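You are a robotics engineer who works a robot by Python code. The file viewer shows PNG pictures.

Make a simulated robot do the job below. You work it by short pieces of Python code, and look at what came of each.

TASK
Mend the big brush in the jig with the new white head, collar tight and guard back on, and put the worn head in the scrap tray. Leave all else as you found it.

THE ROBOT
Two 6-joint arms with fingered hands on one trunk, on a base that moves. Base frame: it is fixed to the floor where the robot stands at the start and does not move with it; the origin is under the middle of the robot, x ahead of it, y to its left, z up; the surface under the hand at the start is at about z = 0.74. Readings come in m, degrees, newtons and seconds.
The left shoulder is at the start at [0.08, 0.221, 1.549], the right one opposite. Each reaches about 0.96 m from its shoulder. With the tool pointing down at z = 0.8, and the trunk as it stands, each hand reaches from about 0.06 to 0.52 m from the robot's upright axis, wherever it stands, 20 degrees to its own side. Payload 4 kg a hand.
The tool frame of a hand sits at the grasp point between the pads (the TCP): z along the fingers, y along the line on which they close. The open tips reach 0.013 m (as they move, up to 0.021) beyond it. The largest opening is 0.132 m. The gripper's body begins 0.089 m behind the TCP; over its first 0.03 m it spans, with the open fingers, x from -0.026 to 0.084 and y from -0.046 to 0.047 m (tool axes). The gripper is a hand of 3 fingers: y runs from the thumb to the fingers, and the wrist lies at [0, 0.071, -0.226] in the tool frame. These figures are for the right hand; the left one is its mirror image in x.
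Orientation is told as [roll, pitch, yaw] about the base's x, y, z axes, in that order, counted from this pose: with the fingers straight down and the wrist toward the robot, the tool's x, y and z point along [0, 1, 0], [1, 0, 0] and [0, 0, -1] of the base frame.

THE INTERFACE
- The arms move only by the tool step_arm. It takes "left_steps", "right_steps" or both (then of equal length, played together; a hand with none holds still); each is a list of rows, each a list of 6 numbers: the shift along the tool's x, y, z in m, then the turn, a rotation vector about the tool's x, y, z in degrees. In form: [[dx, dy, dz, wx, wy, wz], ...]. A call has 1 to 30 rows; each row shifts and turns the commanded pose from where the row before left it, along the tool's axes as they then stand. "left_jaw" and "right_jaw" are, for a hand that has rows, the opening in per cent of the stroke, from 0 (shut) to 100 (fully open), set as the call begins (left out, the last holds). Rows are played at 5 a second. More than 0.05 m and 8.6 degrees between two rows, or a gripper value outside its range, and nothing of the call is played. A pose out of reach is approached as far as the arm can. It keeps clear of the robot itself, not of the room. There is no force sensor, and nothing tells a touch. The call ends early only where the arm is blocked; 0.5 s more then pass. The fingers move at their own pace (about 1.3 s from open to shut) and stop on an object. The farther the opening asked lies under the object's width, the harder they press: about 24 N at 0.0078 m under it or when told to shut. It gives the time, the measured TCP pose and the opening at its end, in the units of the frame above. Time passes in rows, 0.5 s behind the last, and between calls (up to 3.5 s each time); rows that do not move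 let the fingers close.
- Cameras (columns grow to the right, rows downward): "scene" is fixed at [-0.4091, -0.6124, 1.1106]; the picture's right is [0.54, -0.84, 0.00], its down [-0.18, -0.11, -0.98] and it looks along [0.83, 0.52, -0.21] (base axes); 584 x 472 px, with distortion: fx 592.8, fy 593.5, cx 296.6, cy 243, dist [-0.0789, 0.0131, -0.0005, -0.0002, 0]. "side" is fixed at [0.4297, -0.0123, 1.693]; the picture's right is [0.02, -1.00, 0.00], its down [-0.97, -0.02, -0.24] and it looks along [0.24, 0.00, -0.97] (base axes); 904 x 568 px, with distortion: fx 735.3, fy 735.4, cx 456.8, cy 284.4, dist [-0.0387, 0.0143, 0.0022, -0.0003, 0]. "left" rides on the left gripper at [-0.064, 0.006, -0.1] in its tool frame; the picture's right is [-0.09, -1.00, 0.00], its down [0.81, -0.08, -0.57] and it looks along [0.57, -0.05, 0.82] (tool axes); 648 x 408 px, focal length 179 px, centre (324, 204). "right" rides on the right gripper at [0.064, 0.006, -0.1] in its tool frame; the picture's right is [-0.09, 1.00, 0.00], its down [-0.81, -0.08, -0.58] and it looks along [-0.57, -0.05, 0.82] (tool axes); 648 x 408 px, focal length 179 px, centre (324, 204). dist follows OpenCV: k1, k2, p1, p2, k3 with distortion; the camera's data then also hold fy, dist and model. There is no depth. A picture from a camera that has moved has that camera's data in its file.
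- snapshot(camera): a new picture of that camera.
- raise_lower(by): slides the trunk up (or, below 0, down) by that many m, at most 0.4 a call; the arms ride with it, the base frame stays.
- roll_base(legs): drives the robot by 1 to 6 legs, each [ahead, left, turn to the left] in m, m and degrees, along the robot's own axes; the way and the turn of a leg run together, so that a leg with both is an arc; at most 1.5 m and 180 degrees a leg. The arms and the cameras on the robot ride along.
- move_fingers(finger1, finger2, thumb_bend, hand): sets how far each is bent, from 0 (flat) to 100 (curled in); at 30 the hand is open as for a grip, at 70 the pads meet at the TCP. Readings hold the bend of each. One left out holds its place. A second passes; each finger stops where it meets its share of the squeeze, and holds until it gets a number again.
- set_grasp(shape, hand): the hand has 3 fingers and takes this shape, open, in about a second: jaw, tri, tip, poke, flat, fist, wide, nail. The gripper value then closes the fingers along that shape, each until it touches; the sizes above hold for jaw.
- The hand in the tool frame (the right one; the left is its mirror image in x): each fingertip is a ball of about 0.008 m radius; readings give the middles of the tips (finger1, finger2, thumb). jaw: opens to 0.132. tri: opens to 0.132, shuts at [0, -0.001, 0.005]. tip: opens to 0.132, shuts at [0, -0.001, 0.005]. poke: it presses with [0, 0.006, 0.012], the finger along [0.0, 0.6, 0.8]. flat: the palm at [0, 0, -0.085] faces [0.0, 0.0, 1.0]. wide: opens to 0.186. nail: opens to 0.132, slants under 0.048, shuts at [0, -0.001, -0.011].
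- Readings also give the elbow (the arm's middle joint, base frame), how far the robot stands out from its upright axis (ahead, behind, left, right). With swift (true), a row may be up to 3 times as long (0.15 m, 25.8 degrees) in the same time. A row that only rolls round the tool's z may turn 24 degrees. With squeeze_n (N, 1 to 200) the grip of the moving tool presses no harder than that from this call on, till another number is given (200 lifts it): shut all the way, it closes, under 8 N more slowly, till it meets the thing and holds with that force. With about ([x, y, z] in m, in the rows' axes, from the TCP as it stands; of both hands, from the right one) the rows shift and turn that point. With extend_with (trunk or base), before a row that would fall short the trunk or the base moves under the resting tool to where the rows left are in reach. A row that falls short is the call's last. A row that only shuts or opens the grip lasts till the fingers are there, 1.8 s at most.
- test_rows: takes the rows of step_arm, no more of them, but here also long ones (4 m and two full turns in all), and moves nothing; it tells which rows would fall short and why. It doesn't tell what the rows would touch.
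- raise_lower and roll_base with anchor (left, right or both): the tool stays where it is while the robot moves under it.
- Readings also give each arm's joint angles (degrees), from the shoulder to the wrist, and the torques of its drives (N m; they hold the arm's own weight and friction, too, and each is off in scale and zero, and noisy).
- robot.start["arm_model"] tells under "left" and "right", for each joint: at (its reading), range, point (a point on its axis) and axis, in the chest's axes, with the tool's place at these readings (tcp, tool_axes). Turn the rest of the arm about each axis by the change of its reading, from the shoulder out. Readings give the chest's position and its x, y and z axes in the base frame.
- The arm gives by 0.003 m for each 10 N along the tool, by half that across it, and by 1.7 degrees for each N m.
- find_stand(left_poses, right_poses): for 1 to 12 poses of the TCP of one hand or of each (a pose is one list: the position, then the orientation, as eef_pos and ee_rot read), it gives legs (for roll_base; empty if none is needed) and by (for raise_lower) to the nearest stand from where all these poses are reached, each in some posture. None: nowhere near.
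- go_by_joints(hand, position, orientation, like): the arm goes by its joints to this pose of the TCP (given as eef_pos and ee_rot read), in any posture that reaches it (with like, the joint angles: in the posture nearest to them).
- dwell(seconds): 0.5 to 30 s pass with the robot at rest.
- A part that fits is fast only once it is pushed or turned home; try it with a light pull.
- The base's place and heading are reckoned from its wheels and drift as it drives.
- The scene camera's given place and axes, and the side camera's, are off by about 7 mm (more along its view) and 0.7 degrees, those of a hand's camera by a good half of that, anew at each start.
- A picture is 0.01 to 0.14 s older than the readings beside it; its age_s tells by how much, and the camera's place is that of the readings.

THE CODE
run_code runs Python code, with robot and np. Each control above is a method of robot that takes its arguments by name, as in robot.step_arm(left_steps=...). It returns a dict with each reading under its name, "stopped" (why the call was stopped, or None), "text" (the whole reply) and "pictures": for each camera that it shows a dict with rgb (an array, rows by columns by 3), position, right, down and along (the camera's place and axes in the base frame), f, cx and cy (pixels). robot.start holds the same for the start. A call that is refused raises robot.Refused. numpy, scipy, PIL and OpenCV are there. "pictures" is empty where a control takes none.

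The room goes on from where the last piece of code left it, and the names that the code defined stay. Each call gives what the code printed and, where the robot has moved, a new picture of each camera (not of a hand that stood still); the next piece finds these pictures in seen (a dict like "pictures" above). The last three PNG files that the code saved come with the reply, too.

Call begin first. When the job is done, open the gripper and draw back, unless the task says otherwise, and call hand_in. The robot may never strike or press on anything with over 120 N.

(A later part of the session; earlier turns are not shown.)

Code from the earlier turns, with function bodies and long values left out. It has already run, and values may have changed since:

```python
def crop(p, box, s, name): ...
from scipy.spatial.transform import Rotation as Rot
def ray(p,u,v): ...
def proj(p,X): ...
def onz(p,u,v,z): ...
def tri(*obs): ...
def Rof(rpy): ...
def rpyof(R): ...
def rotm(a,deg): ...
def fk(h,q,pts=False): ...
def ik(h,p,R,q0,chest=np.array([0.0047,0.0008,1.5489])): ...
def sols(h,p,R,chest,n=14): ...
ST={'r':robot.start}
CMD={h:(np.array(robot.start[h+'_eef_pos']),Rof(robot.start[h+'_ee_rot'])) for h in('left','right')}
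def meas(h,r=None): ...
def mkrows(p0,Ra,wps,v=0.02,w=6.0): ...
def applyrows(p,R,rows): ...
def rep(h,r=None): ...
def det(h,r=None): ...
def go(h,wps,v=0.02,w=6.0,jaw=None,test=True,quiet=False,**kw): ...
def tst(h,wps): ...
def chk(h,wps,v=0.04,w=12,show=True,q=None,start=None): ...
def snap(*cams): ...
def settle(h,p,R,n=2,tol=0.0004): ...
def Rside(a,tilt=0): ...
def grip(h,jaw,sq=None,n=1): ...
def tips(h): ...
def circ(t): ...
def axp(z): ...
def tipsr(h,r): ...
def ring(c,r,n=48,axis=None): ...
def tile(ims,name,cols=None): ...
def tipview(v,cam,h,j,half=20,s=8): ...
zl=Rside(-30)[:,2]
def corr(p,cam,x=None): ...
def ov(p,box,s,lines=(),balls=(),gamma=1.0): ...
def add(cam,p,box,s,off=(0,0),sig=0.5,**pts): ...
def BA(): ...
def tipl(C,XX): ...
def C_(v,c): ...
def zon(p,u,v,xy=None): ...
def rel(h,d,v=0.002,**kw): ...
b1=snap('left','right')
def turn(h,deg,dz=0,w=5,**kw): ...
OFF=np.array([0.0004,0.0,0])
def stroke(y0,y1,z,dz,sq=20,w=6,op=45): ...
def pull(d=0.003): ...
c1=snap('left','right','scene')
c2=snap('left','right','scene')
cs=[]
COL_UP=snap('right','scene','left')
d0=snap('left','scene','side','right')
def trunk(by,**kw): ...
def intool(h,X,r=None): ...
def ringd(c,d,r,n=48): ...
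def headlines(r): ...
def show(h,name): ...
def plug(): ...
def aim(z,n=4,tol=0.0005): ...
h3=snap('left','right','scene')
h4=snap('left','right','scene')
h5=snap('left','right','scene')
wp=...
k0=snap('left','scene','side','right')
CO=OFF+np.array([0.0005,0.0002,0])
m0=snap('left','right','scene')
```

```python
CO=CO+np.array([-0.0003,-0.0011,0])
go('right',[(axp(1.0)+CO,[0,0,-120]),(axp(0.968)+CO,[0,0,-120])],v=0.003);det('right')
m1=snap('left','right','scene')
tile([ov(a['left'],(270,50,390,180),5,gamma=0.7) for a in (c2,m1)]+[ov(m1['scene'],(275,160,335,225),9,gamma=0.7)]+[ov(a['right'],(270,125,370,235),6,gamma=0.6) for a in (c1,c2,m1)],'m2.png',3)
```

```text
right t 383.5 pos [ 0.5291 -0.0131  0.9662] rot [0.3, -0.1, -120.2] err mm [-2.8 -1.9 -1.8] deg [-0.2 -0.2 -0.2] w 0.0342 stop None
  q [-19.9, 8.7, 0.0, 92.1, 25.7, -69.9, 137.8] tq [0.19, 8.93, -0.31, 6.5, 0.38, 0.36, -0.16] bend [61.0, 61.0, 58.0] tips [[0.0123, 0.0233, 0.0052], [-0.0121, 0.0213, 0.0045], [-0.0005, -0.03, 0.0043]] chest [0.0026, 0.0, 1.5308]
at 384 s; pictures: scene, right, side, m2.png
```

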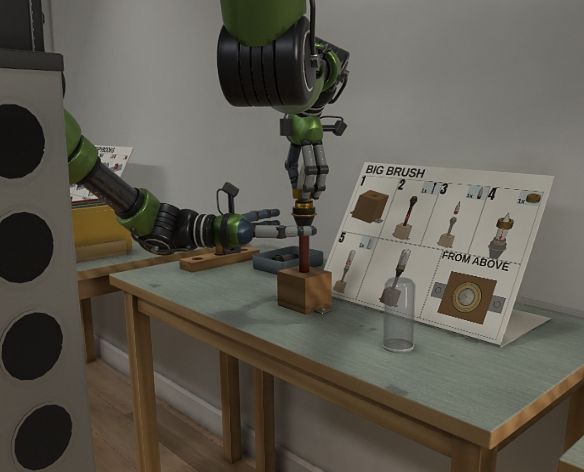

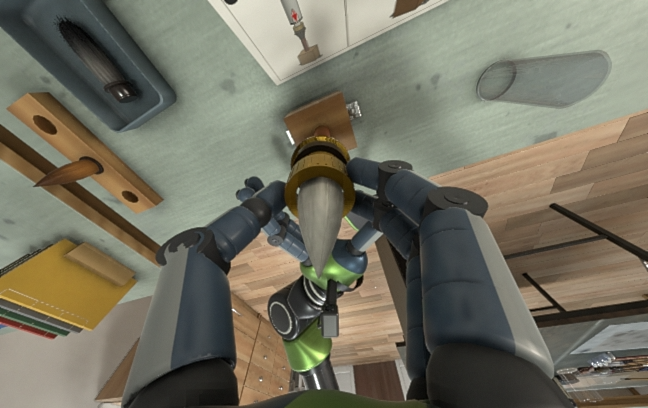

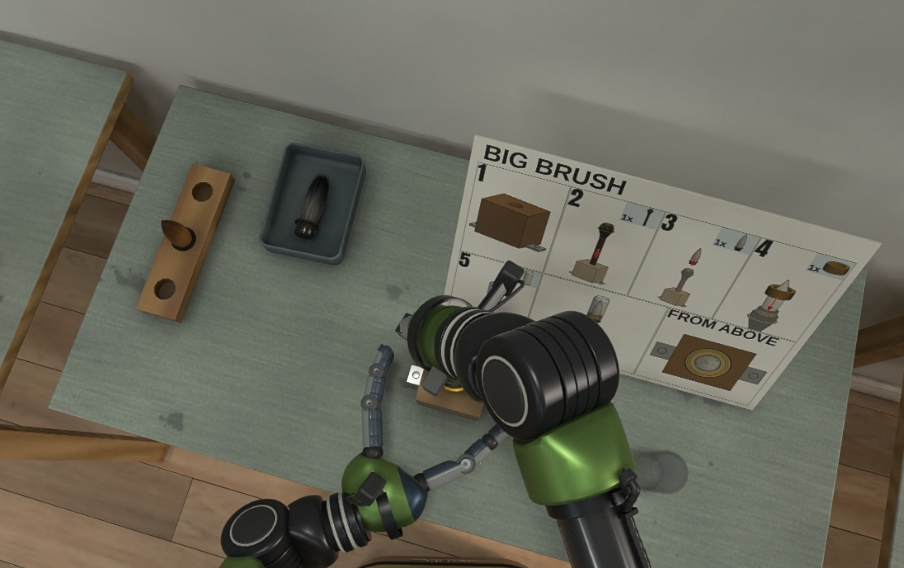

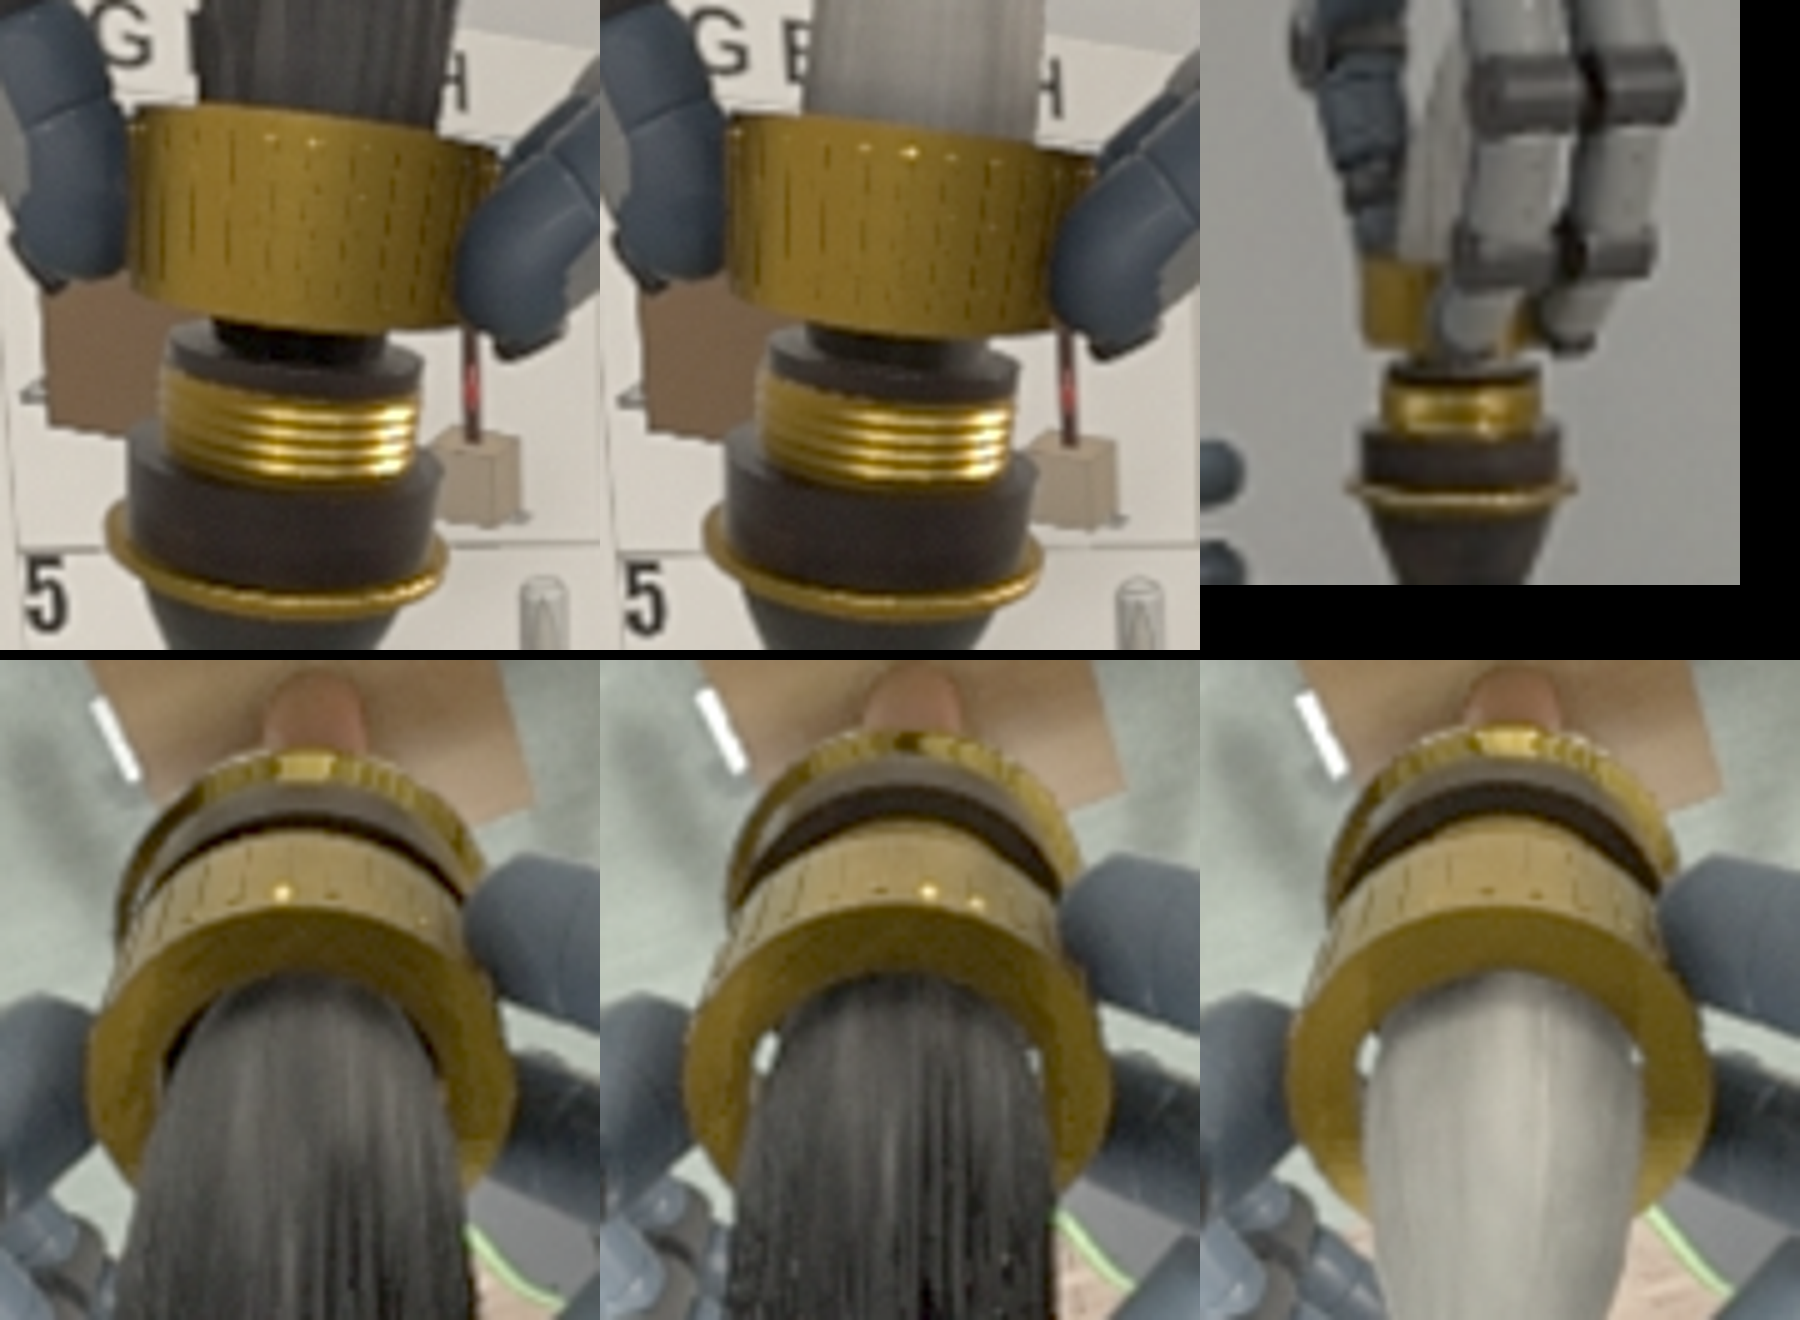

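```python
rel('right',[0,0,-0.011],v=0.001);det('right')
m2=snap('left','right')
rel('right',[0,0,-0.003],v=0.001);det('right')
m3=snap('left','right')
def turnax(deg,dz,w=3):
    p,R=CMD['right'];c=axp(p[2])+OFF+[0.001,0.0005,0];n=int(np.ceil(abs(deg)/w))
    wps=[(c+rotm([0,0,1],deg*(i+1)/n)@(p-c)+[0,0,dz*(i+1)/n],rotm([0,0,1],deg*(i+1)/n)@R) for i in range(n)]
    return go('right',wps,w=w+0.5)
turnax(-18,-0.0003);det('right')
m4=snap('left','right')
tile([ov(a['left'],(280,80,380,190),4.8,gamma=0.7) for a in (c1,m2,m3,m4)],'m3.png',4)
```

```text
right t 386.2 pos [ 0.5294 -0.0124  0.9551] rot [0.3, -0.1, -120.2] err mm [-2.5 -1.2 -1.9] deg [-0.2 -0.2 -0.2] w 0.0345 stop None
  q [-19.8, 8.6, 0.0, 90.4, 26.1, -68.3, 136.9] tq [0.21, 9.3, -0.5, 6.31, 0.14, 0.31, -0.09] bend [61.0, 62.0, 58.0] tips [[0.0109, 0.0216, 0.0052], [-0.0121, 0.0213, 0.0045], [-0.0005, -0.03, 0.0043]] chest [0.0025, 0.0001, 1.5308]
right t 387.0 pos [ 0.5287 -0.0122  0.9542] rot [0.3, -0.1, -120.2] err mm [-3.2 -1.   0.2] deg [-0.2 -0.2 -0.2] w 0.034 stop None
  q [-19.8, 8.6, 0.0, 90.1, 26.2, -68.0, 136.7] tq [1.47, 9.2, -0.55, 5.82, -0.03, 0.58, -0.34] bend [62.0, 62.0, 58.0] tips [[0.0116, 0.022, 0.0038], [-0.012, 0.0214, 0.006], [-0.0005, -0.03, 0.0043]] chest [0.001, 0.0008, 1.5306]
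right t 388.7 pos [ 0.5282 -0.0118  0.9538] rot [0.0, -0.1, -138.1] err mm [-3.3 -0.9  0.1] deg [-0.1  0.1 -0.1] w 0.0344 stop None
  q [-22.3, 7.0, 0.0, 92.1, 14.2, -61.5, 157.8] tq [0.06, 8.15, -0.83, 5.36, -0.23, 0.45, -0.12] bend [62.0, 62.0, 58.0] tips [[0.0116, 0.022, 0.0038], [-0.012, 0.0214, 0.006], [-0.0005, -0.03, 0.0043]] chest [0.0013, 0.0008, 1.5306]
at 389 s; pictures: scene, right, side, m3.png
```

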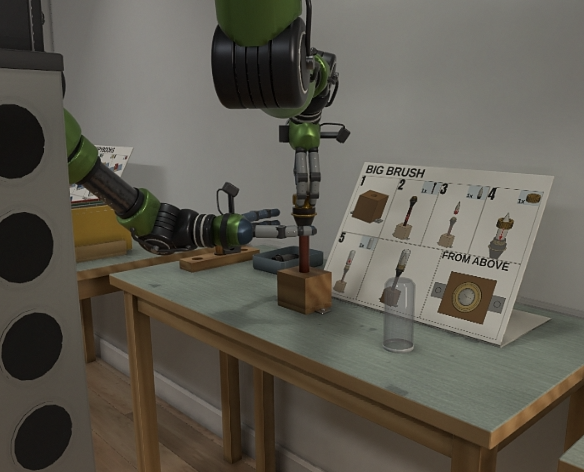

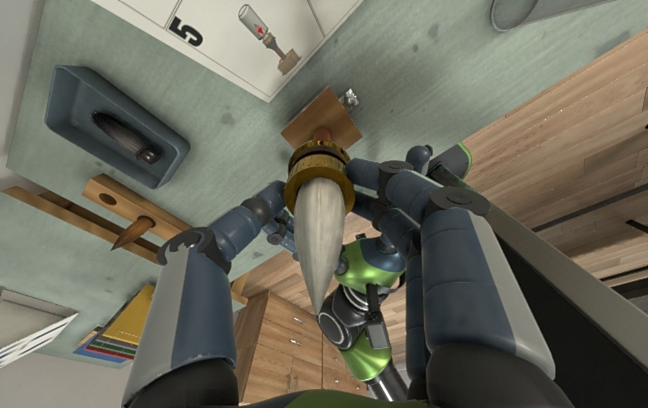

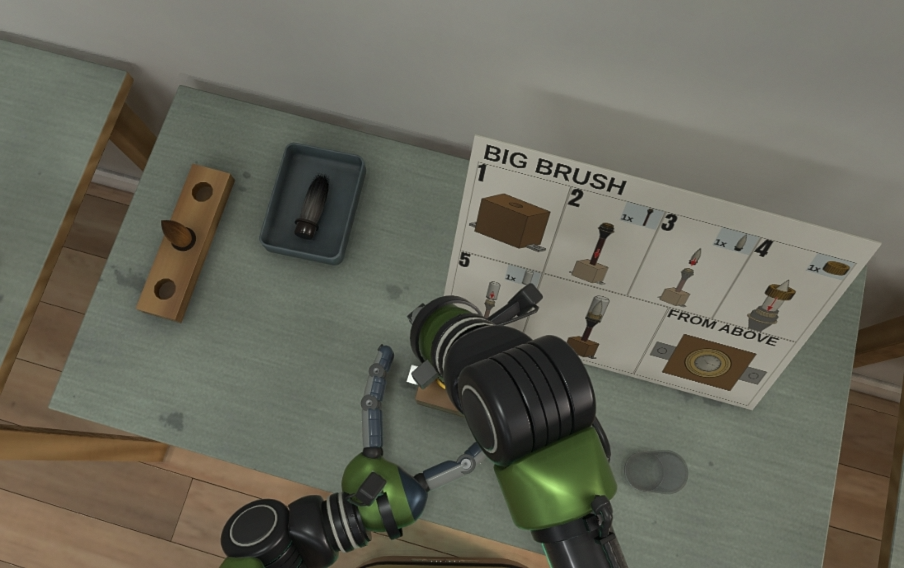

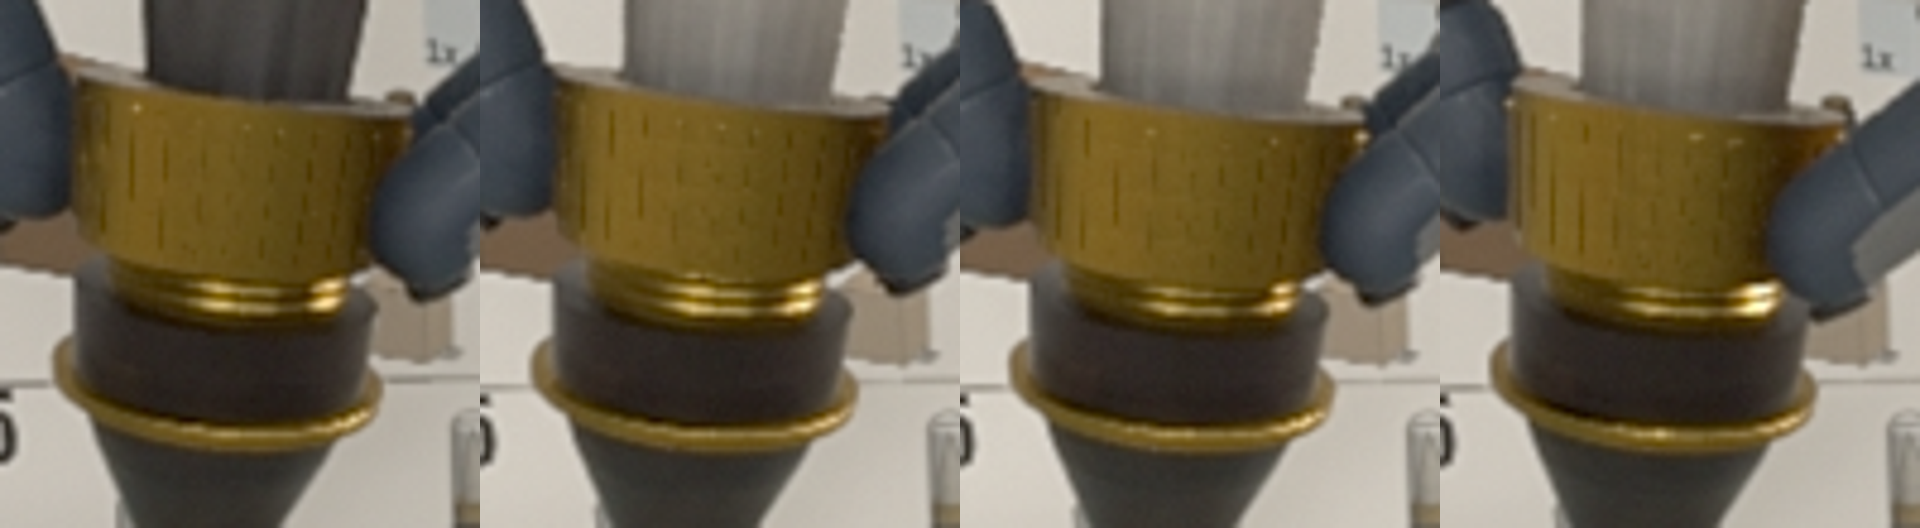

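```python
OFF=np.array([0.0010,0.0,0])
TOT=18;TS=[]
for i in range(4):
    TS.append(stroke(-55,-138,0.956-0.00045*i,-0.001,sq=16));TOT+=83
dzp,a=pull(0.003);rel('right',[0,0,-0.003],v=0.001,quiet=True)
tile([ov(a['left'],(280,80,380,190),4.8,gamma=0.7) for a in TS],'n1.png',4)
```

```text
right t 398.3 pos [ 0.5307 -0.0095  0.9529] rot [0.0, 0.0, -137.9] err mm [-1.6  0.8 -2.1] deg [-0.   0.   0.1] w 0.0342 stop None
  q [-22.3, 7.2, 0.0, 91.7, 14.4, -61.3, 157.6] tq [1.7, 9.14, -0.18, 6.13, -1.15, 0.68, -0.36] bend [60.0, 61.0, 59.0] tips [[0.0122, 0.0234, 0.005], [-0.0119, 0.0235, 0.0049], [-0.0001, -0.0255, 0.0039]] chest [0.0013, 0.0012, 1.5313]
   centre (array([ 0.5317, -0.0105]), np.float64(0.027354045392514542)) tipz 0.9493
right t 408.1 pos [ 0.5304 -0.0093  0.9533] rot [-0.1, -0.1, -138.0] err mm [-1.9  1.  -1.2] deg [ 0.   0.1 -0. ] w 0.0344 stop None
  q [-22.3, 7.3, 0.0, 91.7, 14.3, -61.5, 157.7] tq [0.17, 7.7, -0.55, 6.37, -0.51, 0.31, -0.16] bend [61.0, 61.0, 59.0] tips [[0.0118, 0.0243, 0.0046], [-0.0113, 0.024, 0.0045], [-0.0002, -0.0263, 0.0037]] chest [0.003, 0.0003, 1.5311]
   centre (array([ 0.5292, -0.0111]), np.float64(0.027495607961491825)) tipz 0.9496
right t 418.4 pos [ 0.5304 -0.0088  0.9523] rot [0.3, -0.3, -138.0] err mm [-1.9  1.5 -1.8] deg [-0.4  0.   0. ] w 0.0341 stop None
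  q [-22.6, 7.1, 0.0, 91.9, 13.8, -61.5, 157.9] tq [0.23, 8.54, -0.67, 6.36, -0.43, 0.13, -0.1] bend [61.0, 61.0, 59.0] tips [[0.0111, 0.0239, 0.0054], [-0.0129, 0.0229, 0.0046], [-0.0001, -0.0258, 0.0041]] chest [0.0032, 0.0011, 1.5308]
   centre (array([ 0.5311, -0.0093]), np.float64(0.02697663325660016)) tipz 0.9482
right t 428.6 pos [ 0.5299 -0.0106  0.9528] rot [0.0, 0.1, -137.9] err mm [-2.4 -0.3 -0.8] deg [ 0.1 -0.1  0.1] w 0.034 stop None
  q [-22.3, 7.1, 0.0, 91.7, 14.4, -61.1, 157.6] tq [0.65, 8.23, -0.41, 6.13, -0.55, 0.34, -0.16] bend [60.0, 61.0, 59.0] tips [[0.012, 0.0247, 0.0058], [-0.0111, 0.0226, 0.0056], [0.0, -0.0262, 0.0041]] chest [0.0038, 0.0005, 1.5309]
   centre (array([ 0.5314, -0.0108]), np.float64(0.02747183918870351)) tipz 0.9488
  pull: rose mm -0.2 [0.07, 10.45, -0.17, 7.36, -0.33, 0.19, -0.15]
at 430 s; pictures: scene, side, n1.png
```

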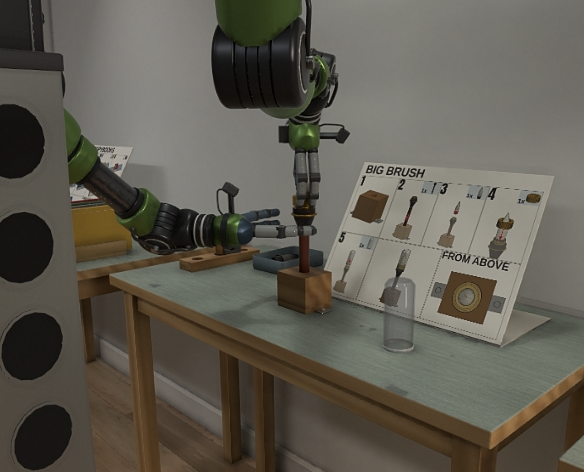

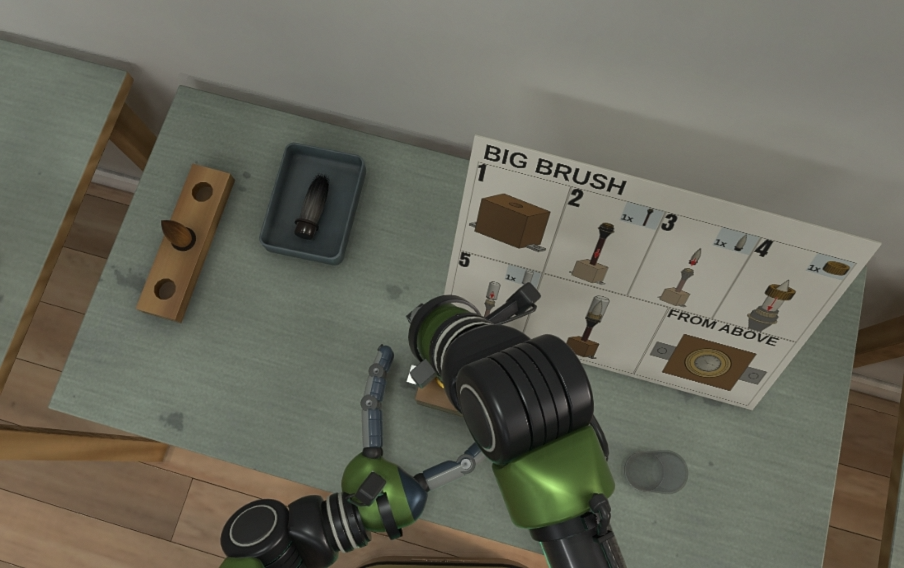

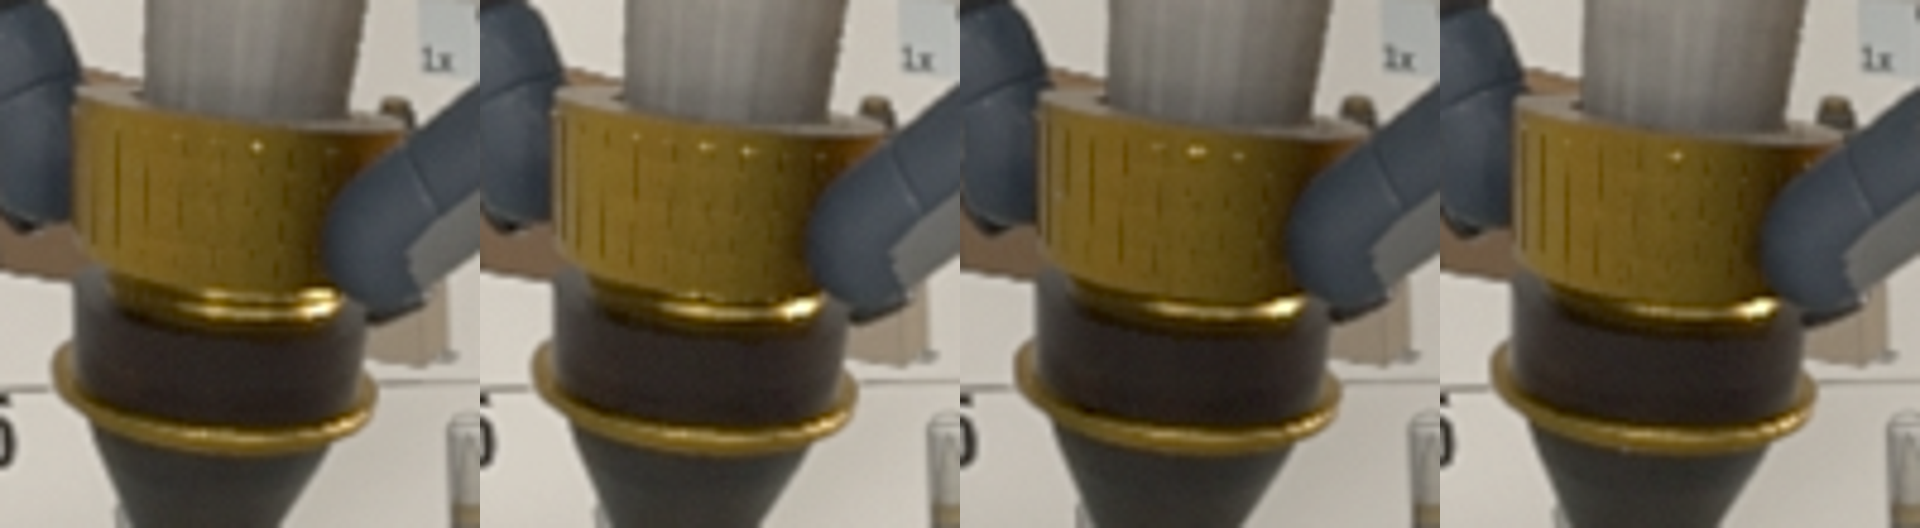

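```python
TS=[]
for i in range(6):
    TS.append(stroke(-55,-138,0.9542-0.0004*i,-0.0007,sq=16));TOT+=83
print(TOT)
tile([ov(a['left'],(280,90,380,190),4.8,gamma=0.7) for a in TS+[b1]],'n2.png',4)
```

```text
right t 440.3 pos [ 0.53  -0.01   0.952] rot [0.4, -0.3, -138.0] err mm [-2.3  0.3 -1.5] deg [-0.5 -0.   0. ] w 0.0358 stop None
  q [-22.6, 7.3, 0.0, 91.5, 13.8, -61.4, 157.9] tq [0.67, 8.15, -0.56, 5.58, -0.62, 0.44, -0.27] bend [60.0, 61.0, 59.0] tips [[0.0118, 0.025, 0.0055], [-0.0119, 0.0246, 0.0046], [-0.0005, -0.0258, 0.0032]] chest [0.0022, 0.001, 1.5309]
   centre (array([ 0.5296, -0.0113]), np.float64(0.0270784988662846)) tipz 0.9488
right t 450.0 pos [ 0.5299 -0.0106  0.9515] rot [-0.1, 0.1, -137.8] err mm [-2.4 -0.3 -1.6] deg [ 0.1 -0.   0.2] w 0.0361 stop None
  q [-22.3, 7.0, 0.0, 91.6, 14.4, -60.9, 157.4] tq [0.66, 7.11, -0.8, 5.8, -0.49, 0.06, -0.16] bend [61.0, 61.0, 58.0] tips [[0.012, 0.0237, 0.0053], [-0.0124, 0.0244, 0.0035], [-0.0001, -0.0256, 0.0031]] chest [0.0025, 0.0011, 1.5309]
   centre (array([ 0.5292, -0.0113]), np.float64(0.027460345087409774)) tipz 0.9474
right t 460.6 pos [ 0.5299 -0.0102  0.9507] rot [0.0, 0.0, -137.9] err mm [-2.4  0.1 -2. ] deg [-0.   0.   0.1] w 0.0345 stop None
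  q [-22.3, 7.2, 0.0, 91.2, 14.4, -60.8, 157.5] tq [0.33, 8.75, -0.36, 5.58, -0.44, 0.32, -0.17] bend [61.0, 61.0, 59.0] tips [[0.0115, 0.0229, 0.0047], [-0.0123, 0.0226, 0.0052], [-0.0007, -0.0256, 0.004]] chest [0.002, -0.0003, 1.5297]
   centre (array([ 0.5299, -0.0097]), np.float64(0.0274338009446967)) tipz 0.9462
right t 470.8 pos [ 0.5298 -0.0103  0.9492] rot [0.3, 0.0, -137.9] err mm [-2.5 -0.  -3.1] deg [-0.2 -0.2  0.1] w 0.0352 stop None
  q [-22.5, 7.0, 0.0, 91.1, 14.1, -60.5, 157.4] tq [1.17, 8.05, -0.13, 6.6, -0.31, 0.18, -0.17] bend [61.0, 61.0, 59.0] tips [[0.0116, 0.0244, 0.0056], [-0.0131, 0.0237, 0.0047], [-0.0002, -0.0262, 0.0023]] chest [0.0017, 0.0006, 1.5302]
   centre (array([ 0.5289, -0.0094]), np.float64(0.02790495410906862)) tipz 0.943
right t 480.9 pos [ 0.5301 -0.0089  0.9459] rot [-0.2, -0.1, -138.0] err mm [-2.2  1.4 -6. ] deg [ 0.1  0.2 -0. ] w 0.0367 stop None
  q [-22.4, 7.2, 0.0, 90.8, 14.5, -60.5, 157.5] tq [0.95, 8.69, -0.68, 6.52, -0.77, 0.29, -0.19] bend [60.0, 61.0, 58.0] tips [[0.0118, 0.0241, 0.0057], [-0.0123, 0.0239, 0.0036], [0.0004, -0.0263, 0.003]] chest [0.0036, 0.0012, 1.5309]
   centre (array([ 0.5298, -0.0097]), np.float64(0.027746738557221203)) tipz 0.9422
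right t 490.5 pos [ 0.5317 -0.0115  0.9444] rot [0.0, -0.1, -137.7] err mm [-0.6 -1.2 -7.1] deg [-0.1  0.1  0.3] w 0.0342 stop None
  q [-22.3, 7.2, 0.0, 90.4, 14.6, -60.2, 157.1] tq [-0.21, 7.33, -0.21, 6.28, -0.31, 0.15, -0.11] bend [60.0, 60.0, 59.0] tips [[0.0122, 0.0234, 0.0054], [-0.0117, 0.0248, 0.0054], [0.0, -0.026, 0.0042]] chest [0.0027, 0.0012, 1.5313]
   centre (array([ 0.5291, -0.0095]), np.float64(0.027340466694733577)) tipz 0.9423
848
at 491 s; pictures: scene, right, side, n2.png
```

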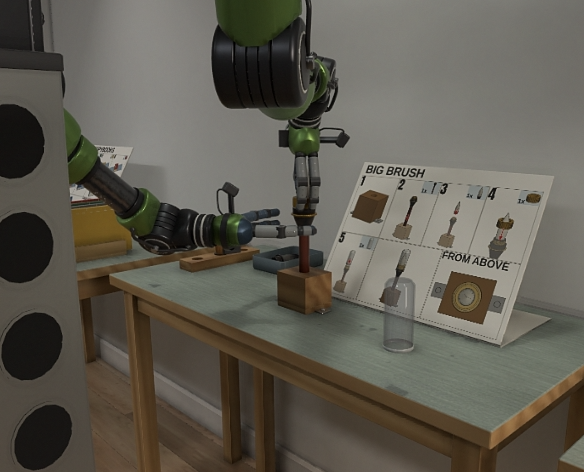

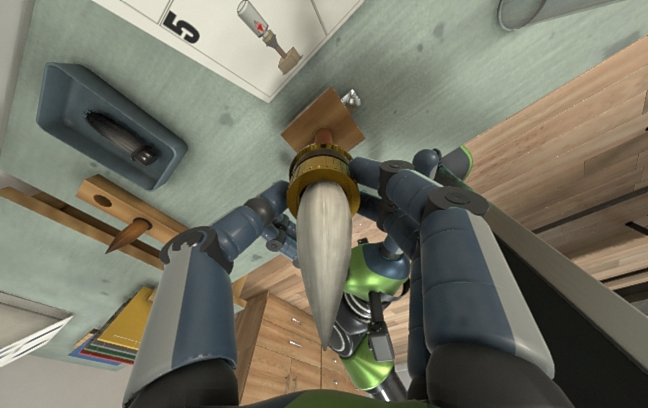

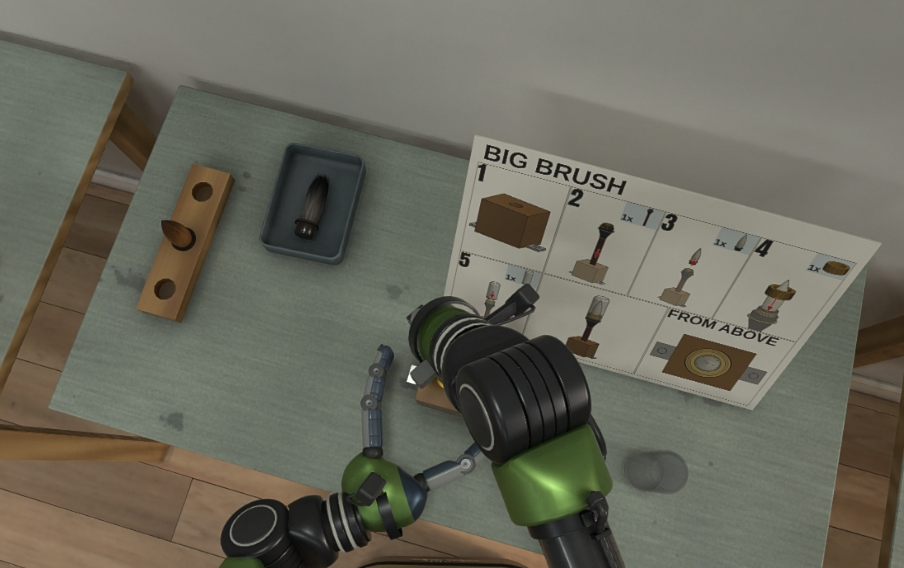

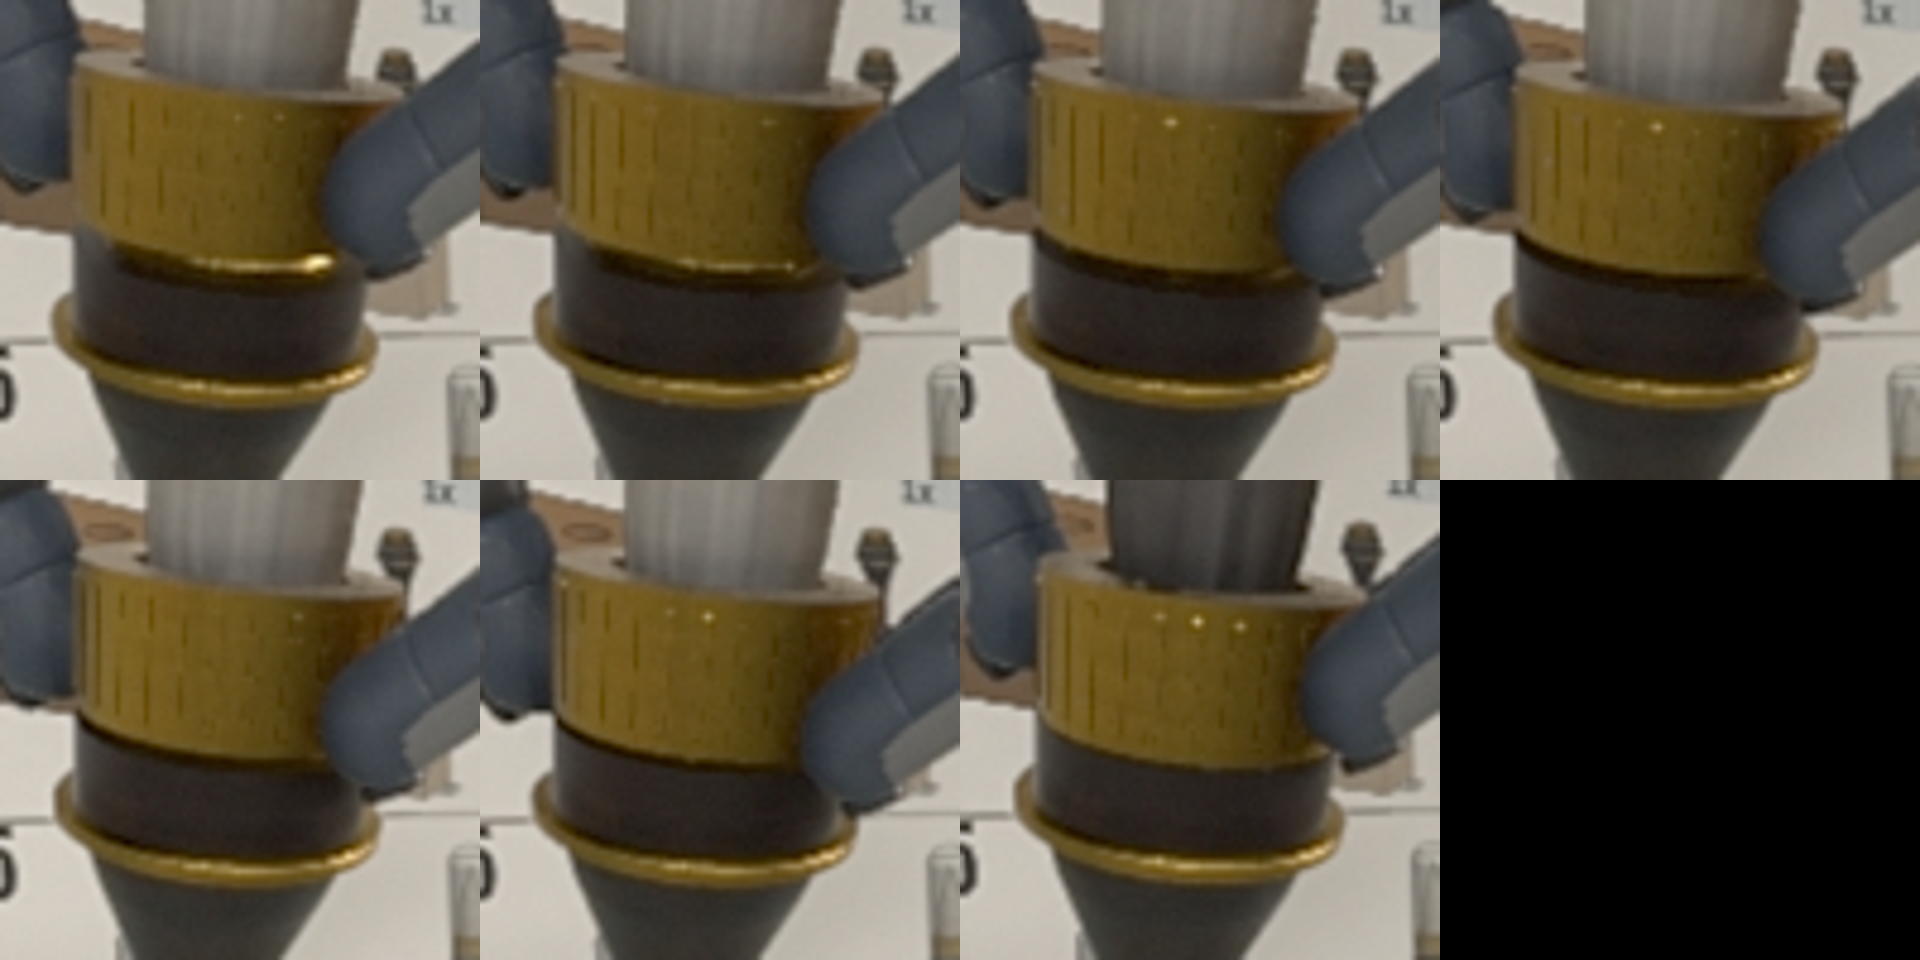

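```python
def resync_z(h):
    e=meas(h)[0]-CMD[h][0];CMD[h]=(CMD[h][0]+[0,0,e[2]],CMD[h][1])
def slowstroke(z,sq=24,y0=-55,steps=6,d=14):
    grip('right',45,n=2);resync_z('right')
    go('right',[(axp(z)+OFF,[0,0,y0])],w=8)
    grip('right',0,5,n=3);print(circ(tips('right')),tips('right')[:,2])
    grip('right',0,sq,n=2);out=[snap('left','right')]
    for i in range(steps):
        turn('right',-d,dz=-0.0001,w=4,quiet=True)
        p,R=meas('right');lag=np.degrees(Rot.from_matrix(R@CMD['right'][1].T).as_rotvec())[2]
        print(round(rpyof(R)[2],1),'lag',round(lag,1),ST['r']['right_joint torques'],round(p[2],4),ST['r']['stopped'])
        out.append(snap('left','right'))
        if lag>1.5:break
    return out
s1=slowstroke(0.9505,sq=20);TOT+=84
tile([ov(a['right'],(285,140,365,200),6,gamma=0.6) for a in s1]+[ov(s1[-1]['left'],(290,105,370,165),6,gamma=0.7)],'n3.png',4)
```

```text
right t 494.6 pos [ 0.53   -0.0113  0.9504] rot [0.0, 0.1, -54.7] err mm [-2.3 -1.  -0.1] deg [0.1 0.1 0.3] w 0.0587 stop None
(array([ 0.5308, -0.0105]), np.float64(0.027212021788396053)) [0.9454 0.9455 0.9472]
-68.5 lag 0.5 [0.72, 11.55, -0.31, 6.78, 0.34, 0.23, -0.17] 0.9493 None
-82.7 lag 0.3 [3.26, 10.85, -0.64, 6.15, -0.34, 0.32, -0.18] 0.9492 None
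-96.6 lag 0.4 [2.11, 11.5, -0.87, 7.33, -0.63, 0.54, -0.31] 0.9492 None
-110.7 lag 0.3 [1.13, 10.3, 0.12, 7.24, -0.68, 0.41, -0.26] 0.9493 None
-124.6 lag 0.4 [2.11, 10.19, -0.71, 7.35, -0.68, 0.59, -0.29] 0.9491 None
-138.8 lag 0.2 [2.11, 10.67, -0.43, 8.05, -0.87, 0.64, -0.27] 0.9501 None
at 505 s; pictures: scene, right, side, n3.png
```

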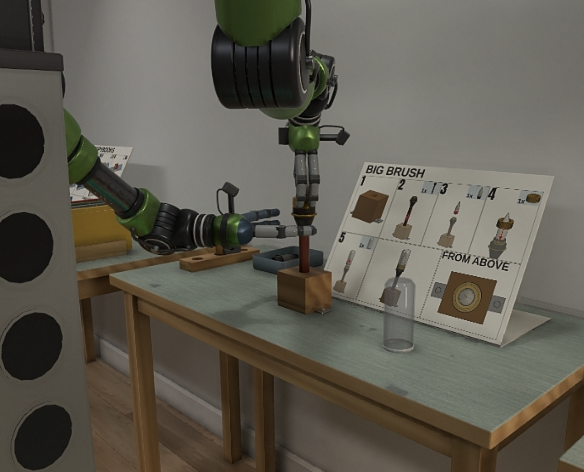

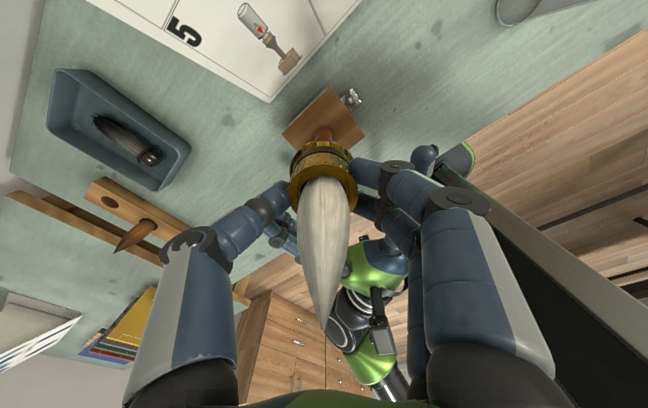

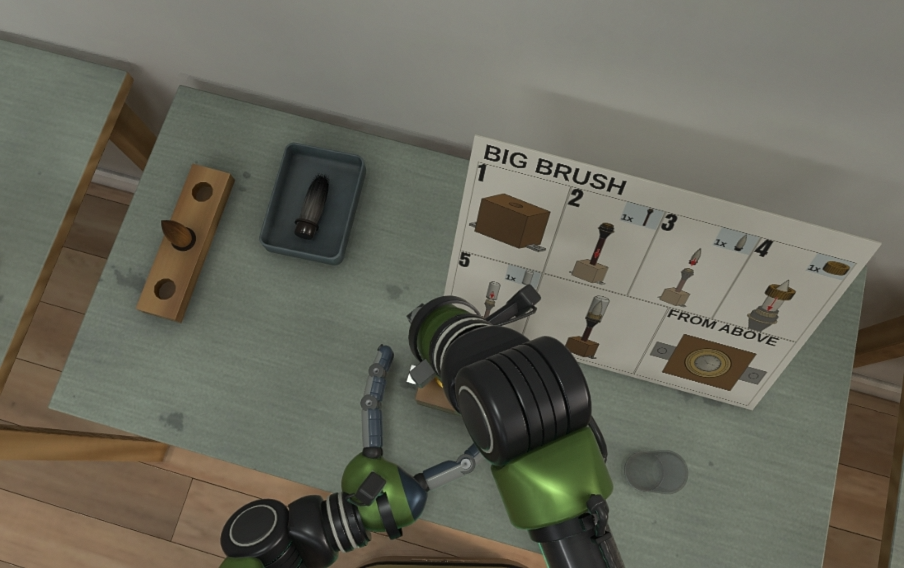

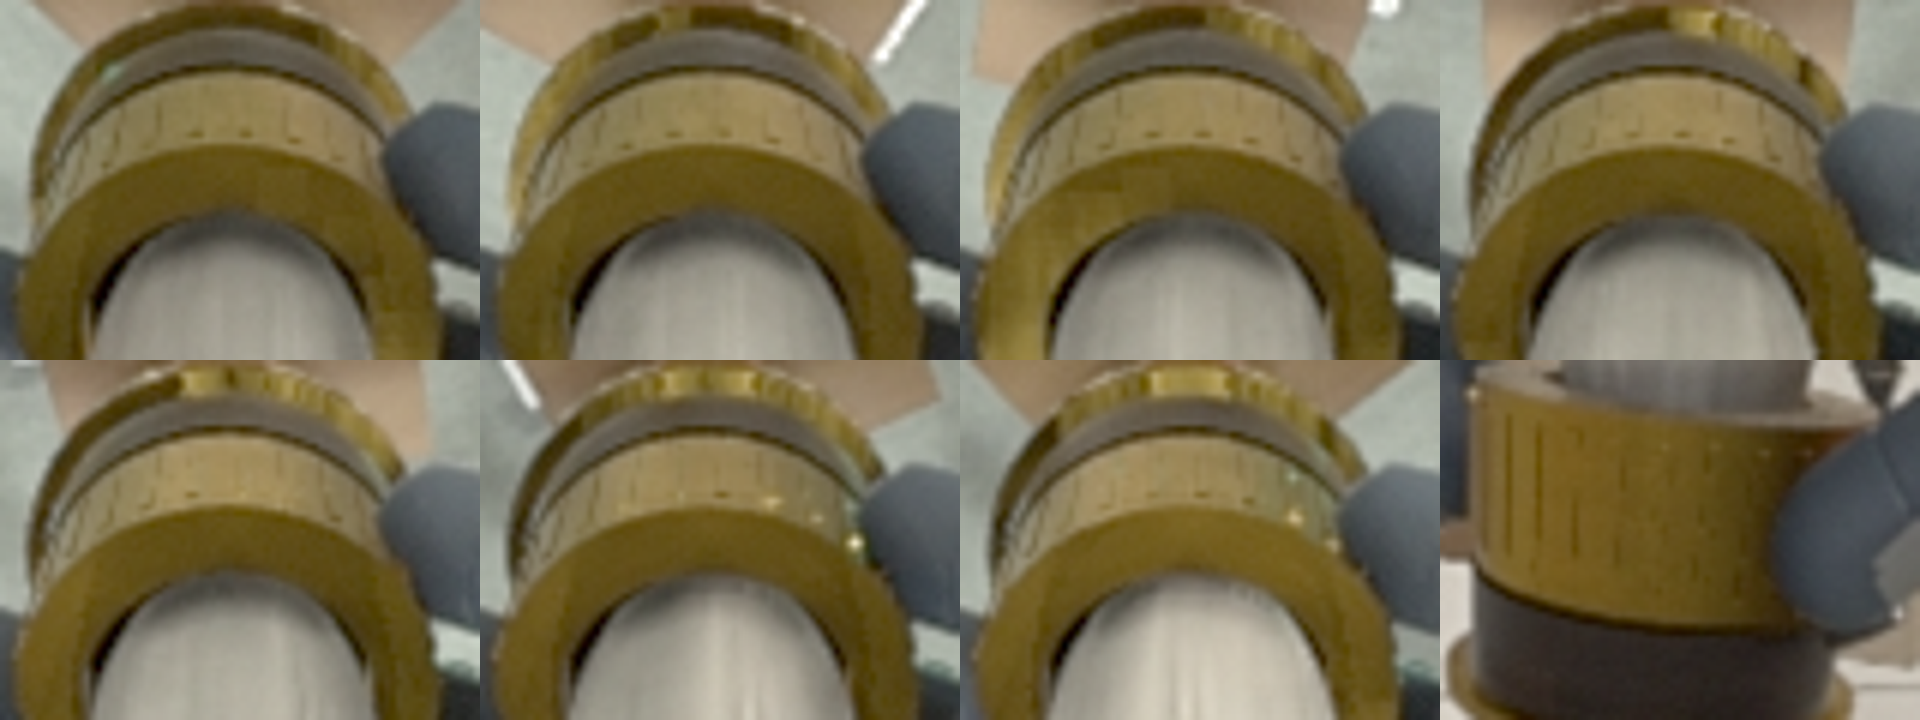

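```python
s2=slowstroke(0.9505,sq=24,steps=8,d=10);TOT+=10*(len(s2)-1)
tile([ov(a['right'],(285,140,365,200),4.8,gamma=0.6) for a in s2]+[ov(s2[-1]['left'],(290,105,370,165),4.8,gamma=0.7)],'n4.png',5)
```

```text
right t 508.9 pos [ 0.5291 -0.0114  0.9509] rot [0.0, 0.0, -54.9] err mm [-3.2 -1.1  0.4] deg [ 0.  -0.   0.1] w 0.0589 stop None
(array([ 0.5304, -0.011 ]), np.float64(0.027414794701742212)) [0.946  0.9455 0.947 ]
-64.7 lag 0.3 [1.25, 12.07, 0.12, 6.82, 0.34, 0.04, -0.08] 0.9496 None
-74.8 lag 0.2 [0.53, 11.89, -0.3, 7.12, 0.33, 0.2, -0.05] 0.9496 None
-84.5 lag 0.5 [1.6, 10.08, -0.06, 6.62, 0.15, -0.06, 0.04] 0.9494 None
-94.4 lag 0.6 [0.64, 9.94, -0.72, 6.68, 0.0, 0.23, -0.07] 0.9493 None
-104.4 lag 0.6 [0.79, 9.34, -0.6, 7.39, -0.03, -0.07, 0.09] 0.9494 None
-114.5 lag 0.5 [0.85, 8.91, -0.34, 6.64, -0.14, 0.04, 0.01] 0.9493 None
-124.8 lag 0.2 [0.04, 9.0, -0.22, 7.15, -0.07, 0.1, -0.05] 0.9494 None
-134.7 lag 0.3 [1.33, 9.24, -0.27, 7.88, 0.01, 0.41, -0.14] 0.9494 None
at 520 s; pictures: scene, right, side, n4.png
```

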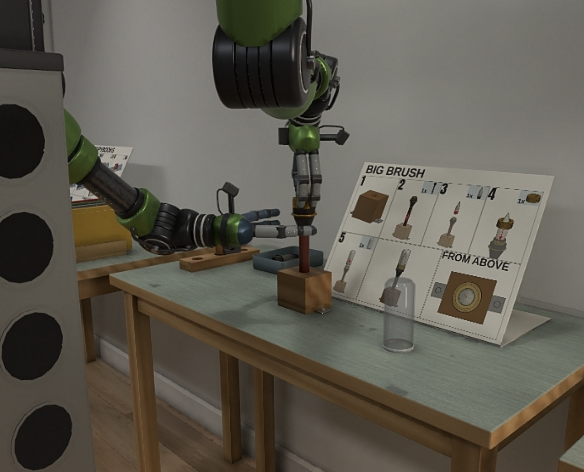

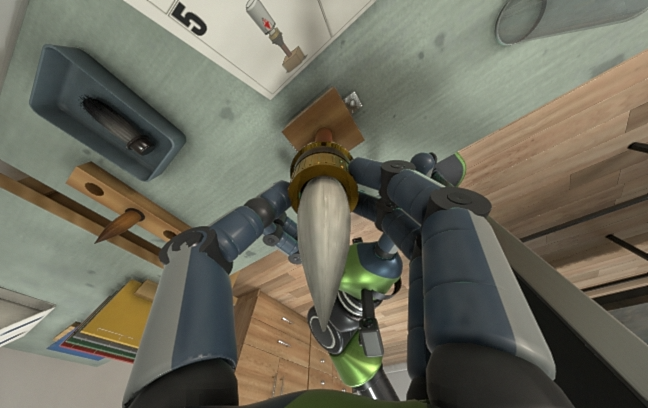

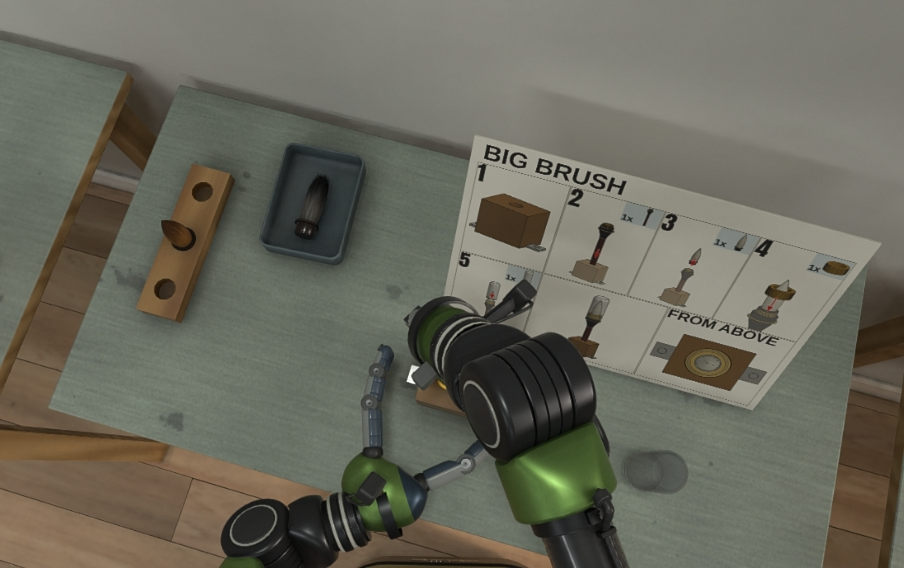

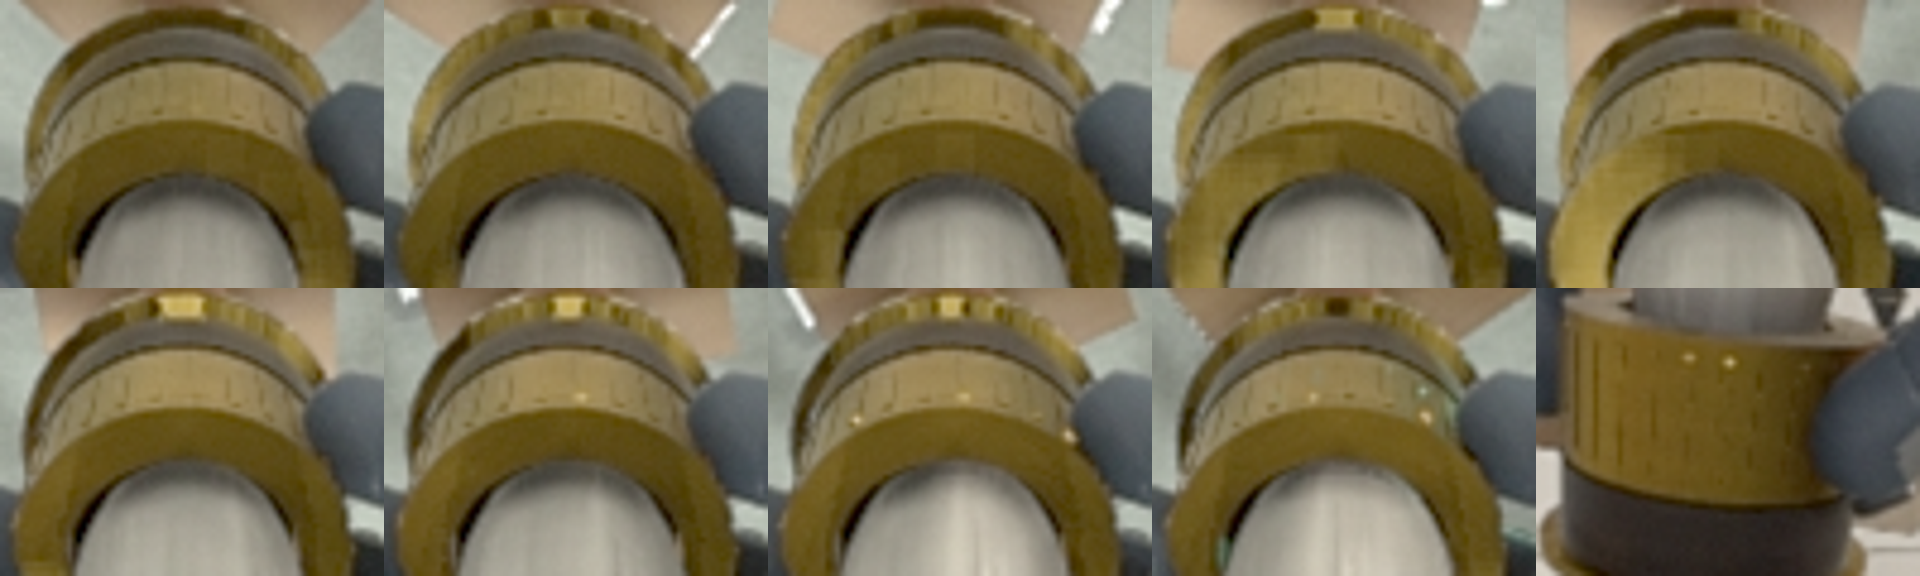

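```python
s3=slowstroke(0.9503,sq=24,steps=8,d=10);TOT+=10*(len(s3)-1)
tile([ov(a['right'],(285,140,365,200),4.8,gamma=0.6) for a in s3]+[ov(s3[-1]['left'],(290,105,370,165),4.8,gamma=0.7)],'n5.png',5)
```

```text
right t 523.9 pos [ 0.5294 -0.0106  0.9506] rot [0.1, 0.0, -54.6] err mm [-2.9 -0.3  0.3] deg [ 0.1 -0.1  0.4] w 0.0589 stop None
(array([ 0.5291, -0.0108]), np.float64(0.027705994021032694)) [0.9457 0.9465 0.9468]
-64.3 lag 0.7 [1.5, 11.18, -0.06, 6.13, -0.03, -0.18, 0.07] 0.9501 None
-74.4 lag 0.6 [1.22, 11.05, 0.3, 6.66, 0.27, 0.18, -0.15] 0.9496 None
-84.6 lag 0.4 [2.3, 10.42, -0.62, 6.55, -0.3, 0.11, -0.12] 0.9496 None
-94.3 lag 0.7 [1.52, 10.87, -0.45, 6.82, -0.4, 0.18, -0.19] 0.9496 None
-104.6 lag 0.4 [0.16, 9.41, -0.44, 6.67, -0.14, 0.14, -0.05] 0.9495 None
-114.4 lag 0.6 [0.55, 8.24, -0.75, 6.06, -0.23, -0.13, 0.13] 0.9494 None
-124.5 lag 0.5 [0.56, 8.1, -0.34, 6.54, -0.09, 0.01, 0.15] 0.9491 None
-134.3 lag 0.7 [-0.66, 9.1, -0.55, 6.34, 0.34, -0.14, 0.33] 0.9492 None
at 535 s; pictures: scene, side, n5.png
```

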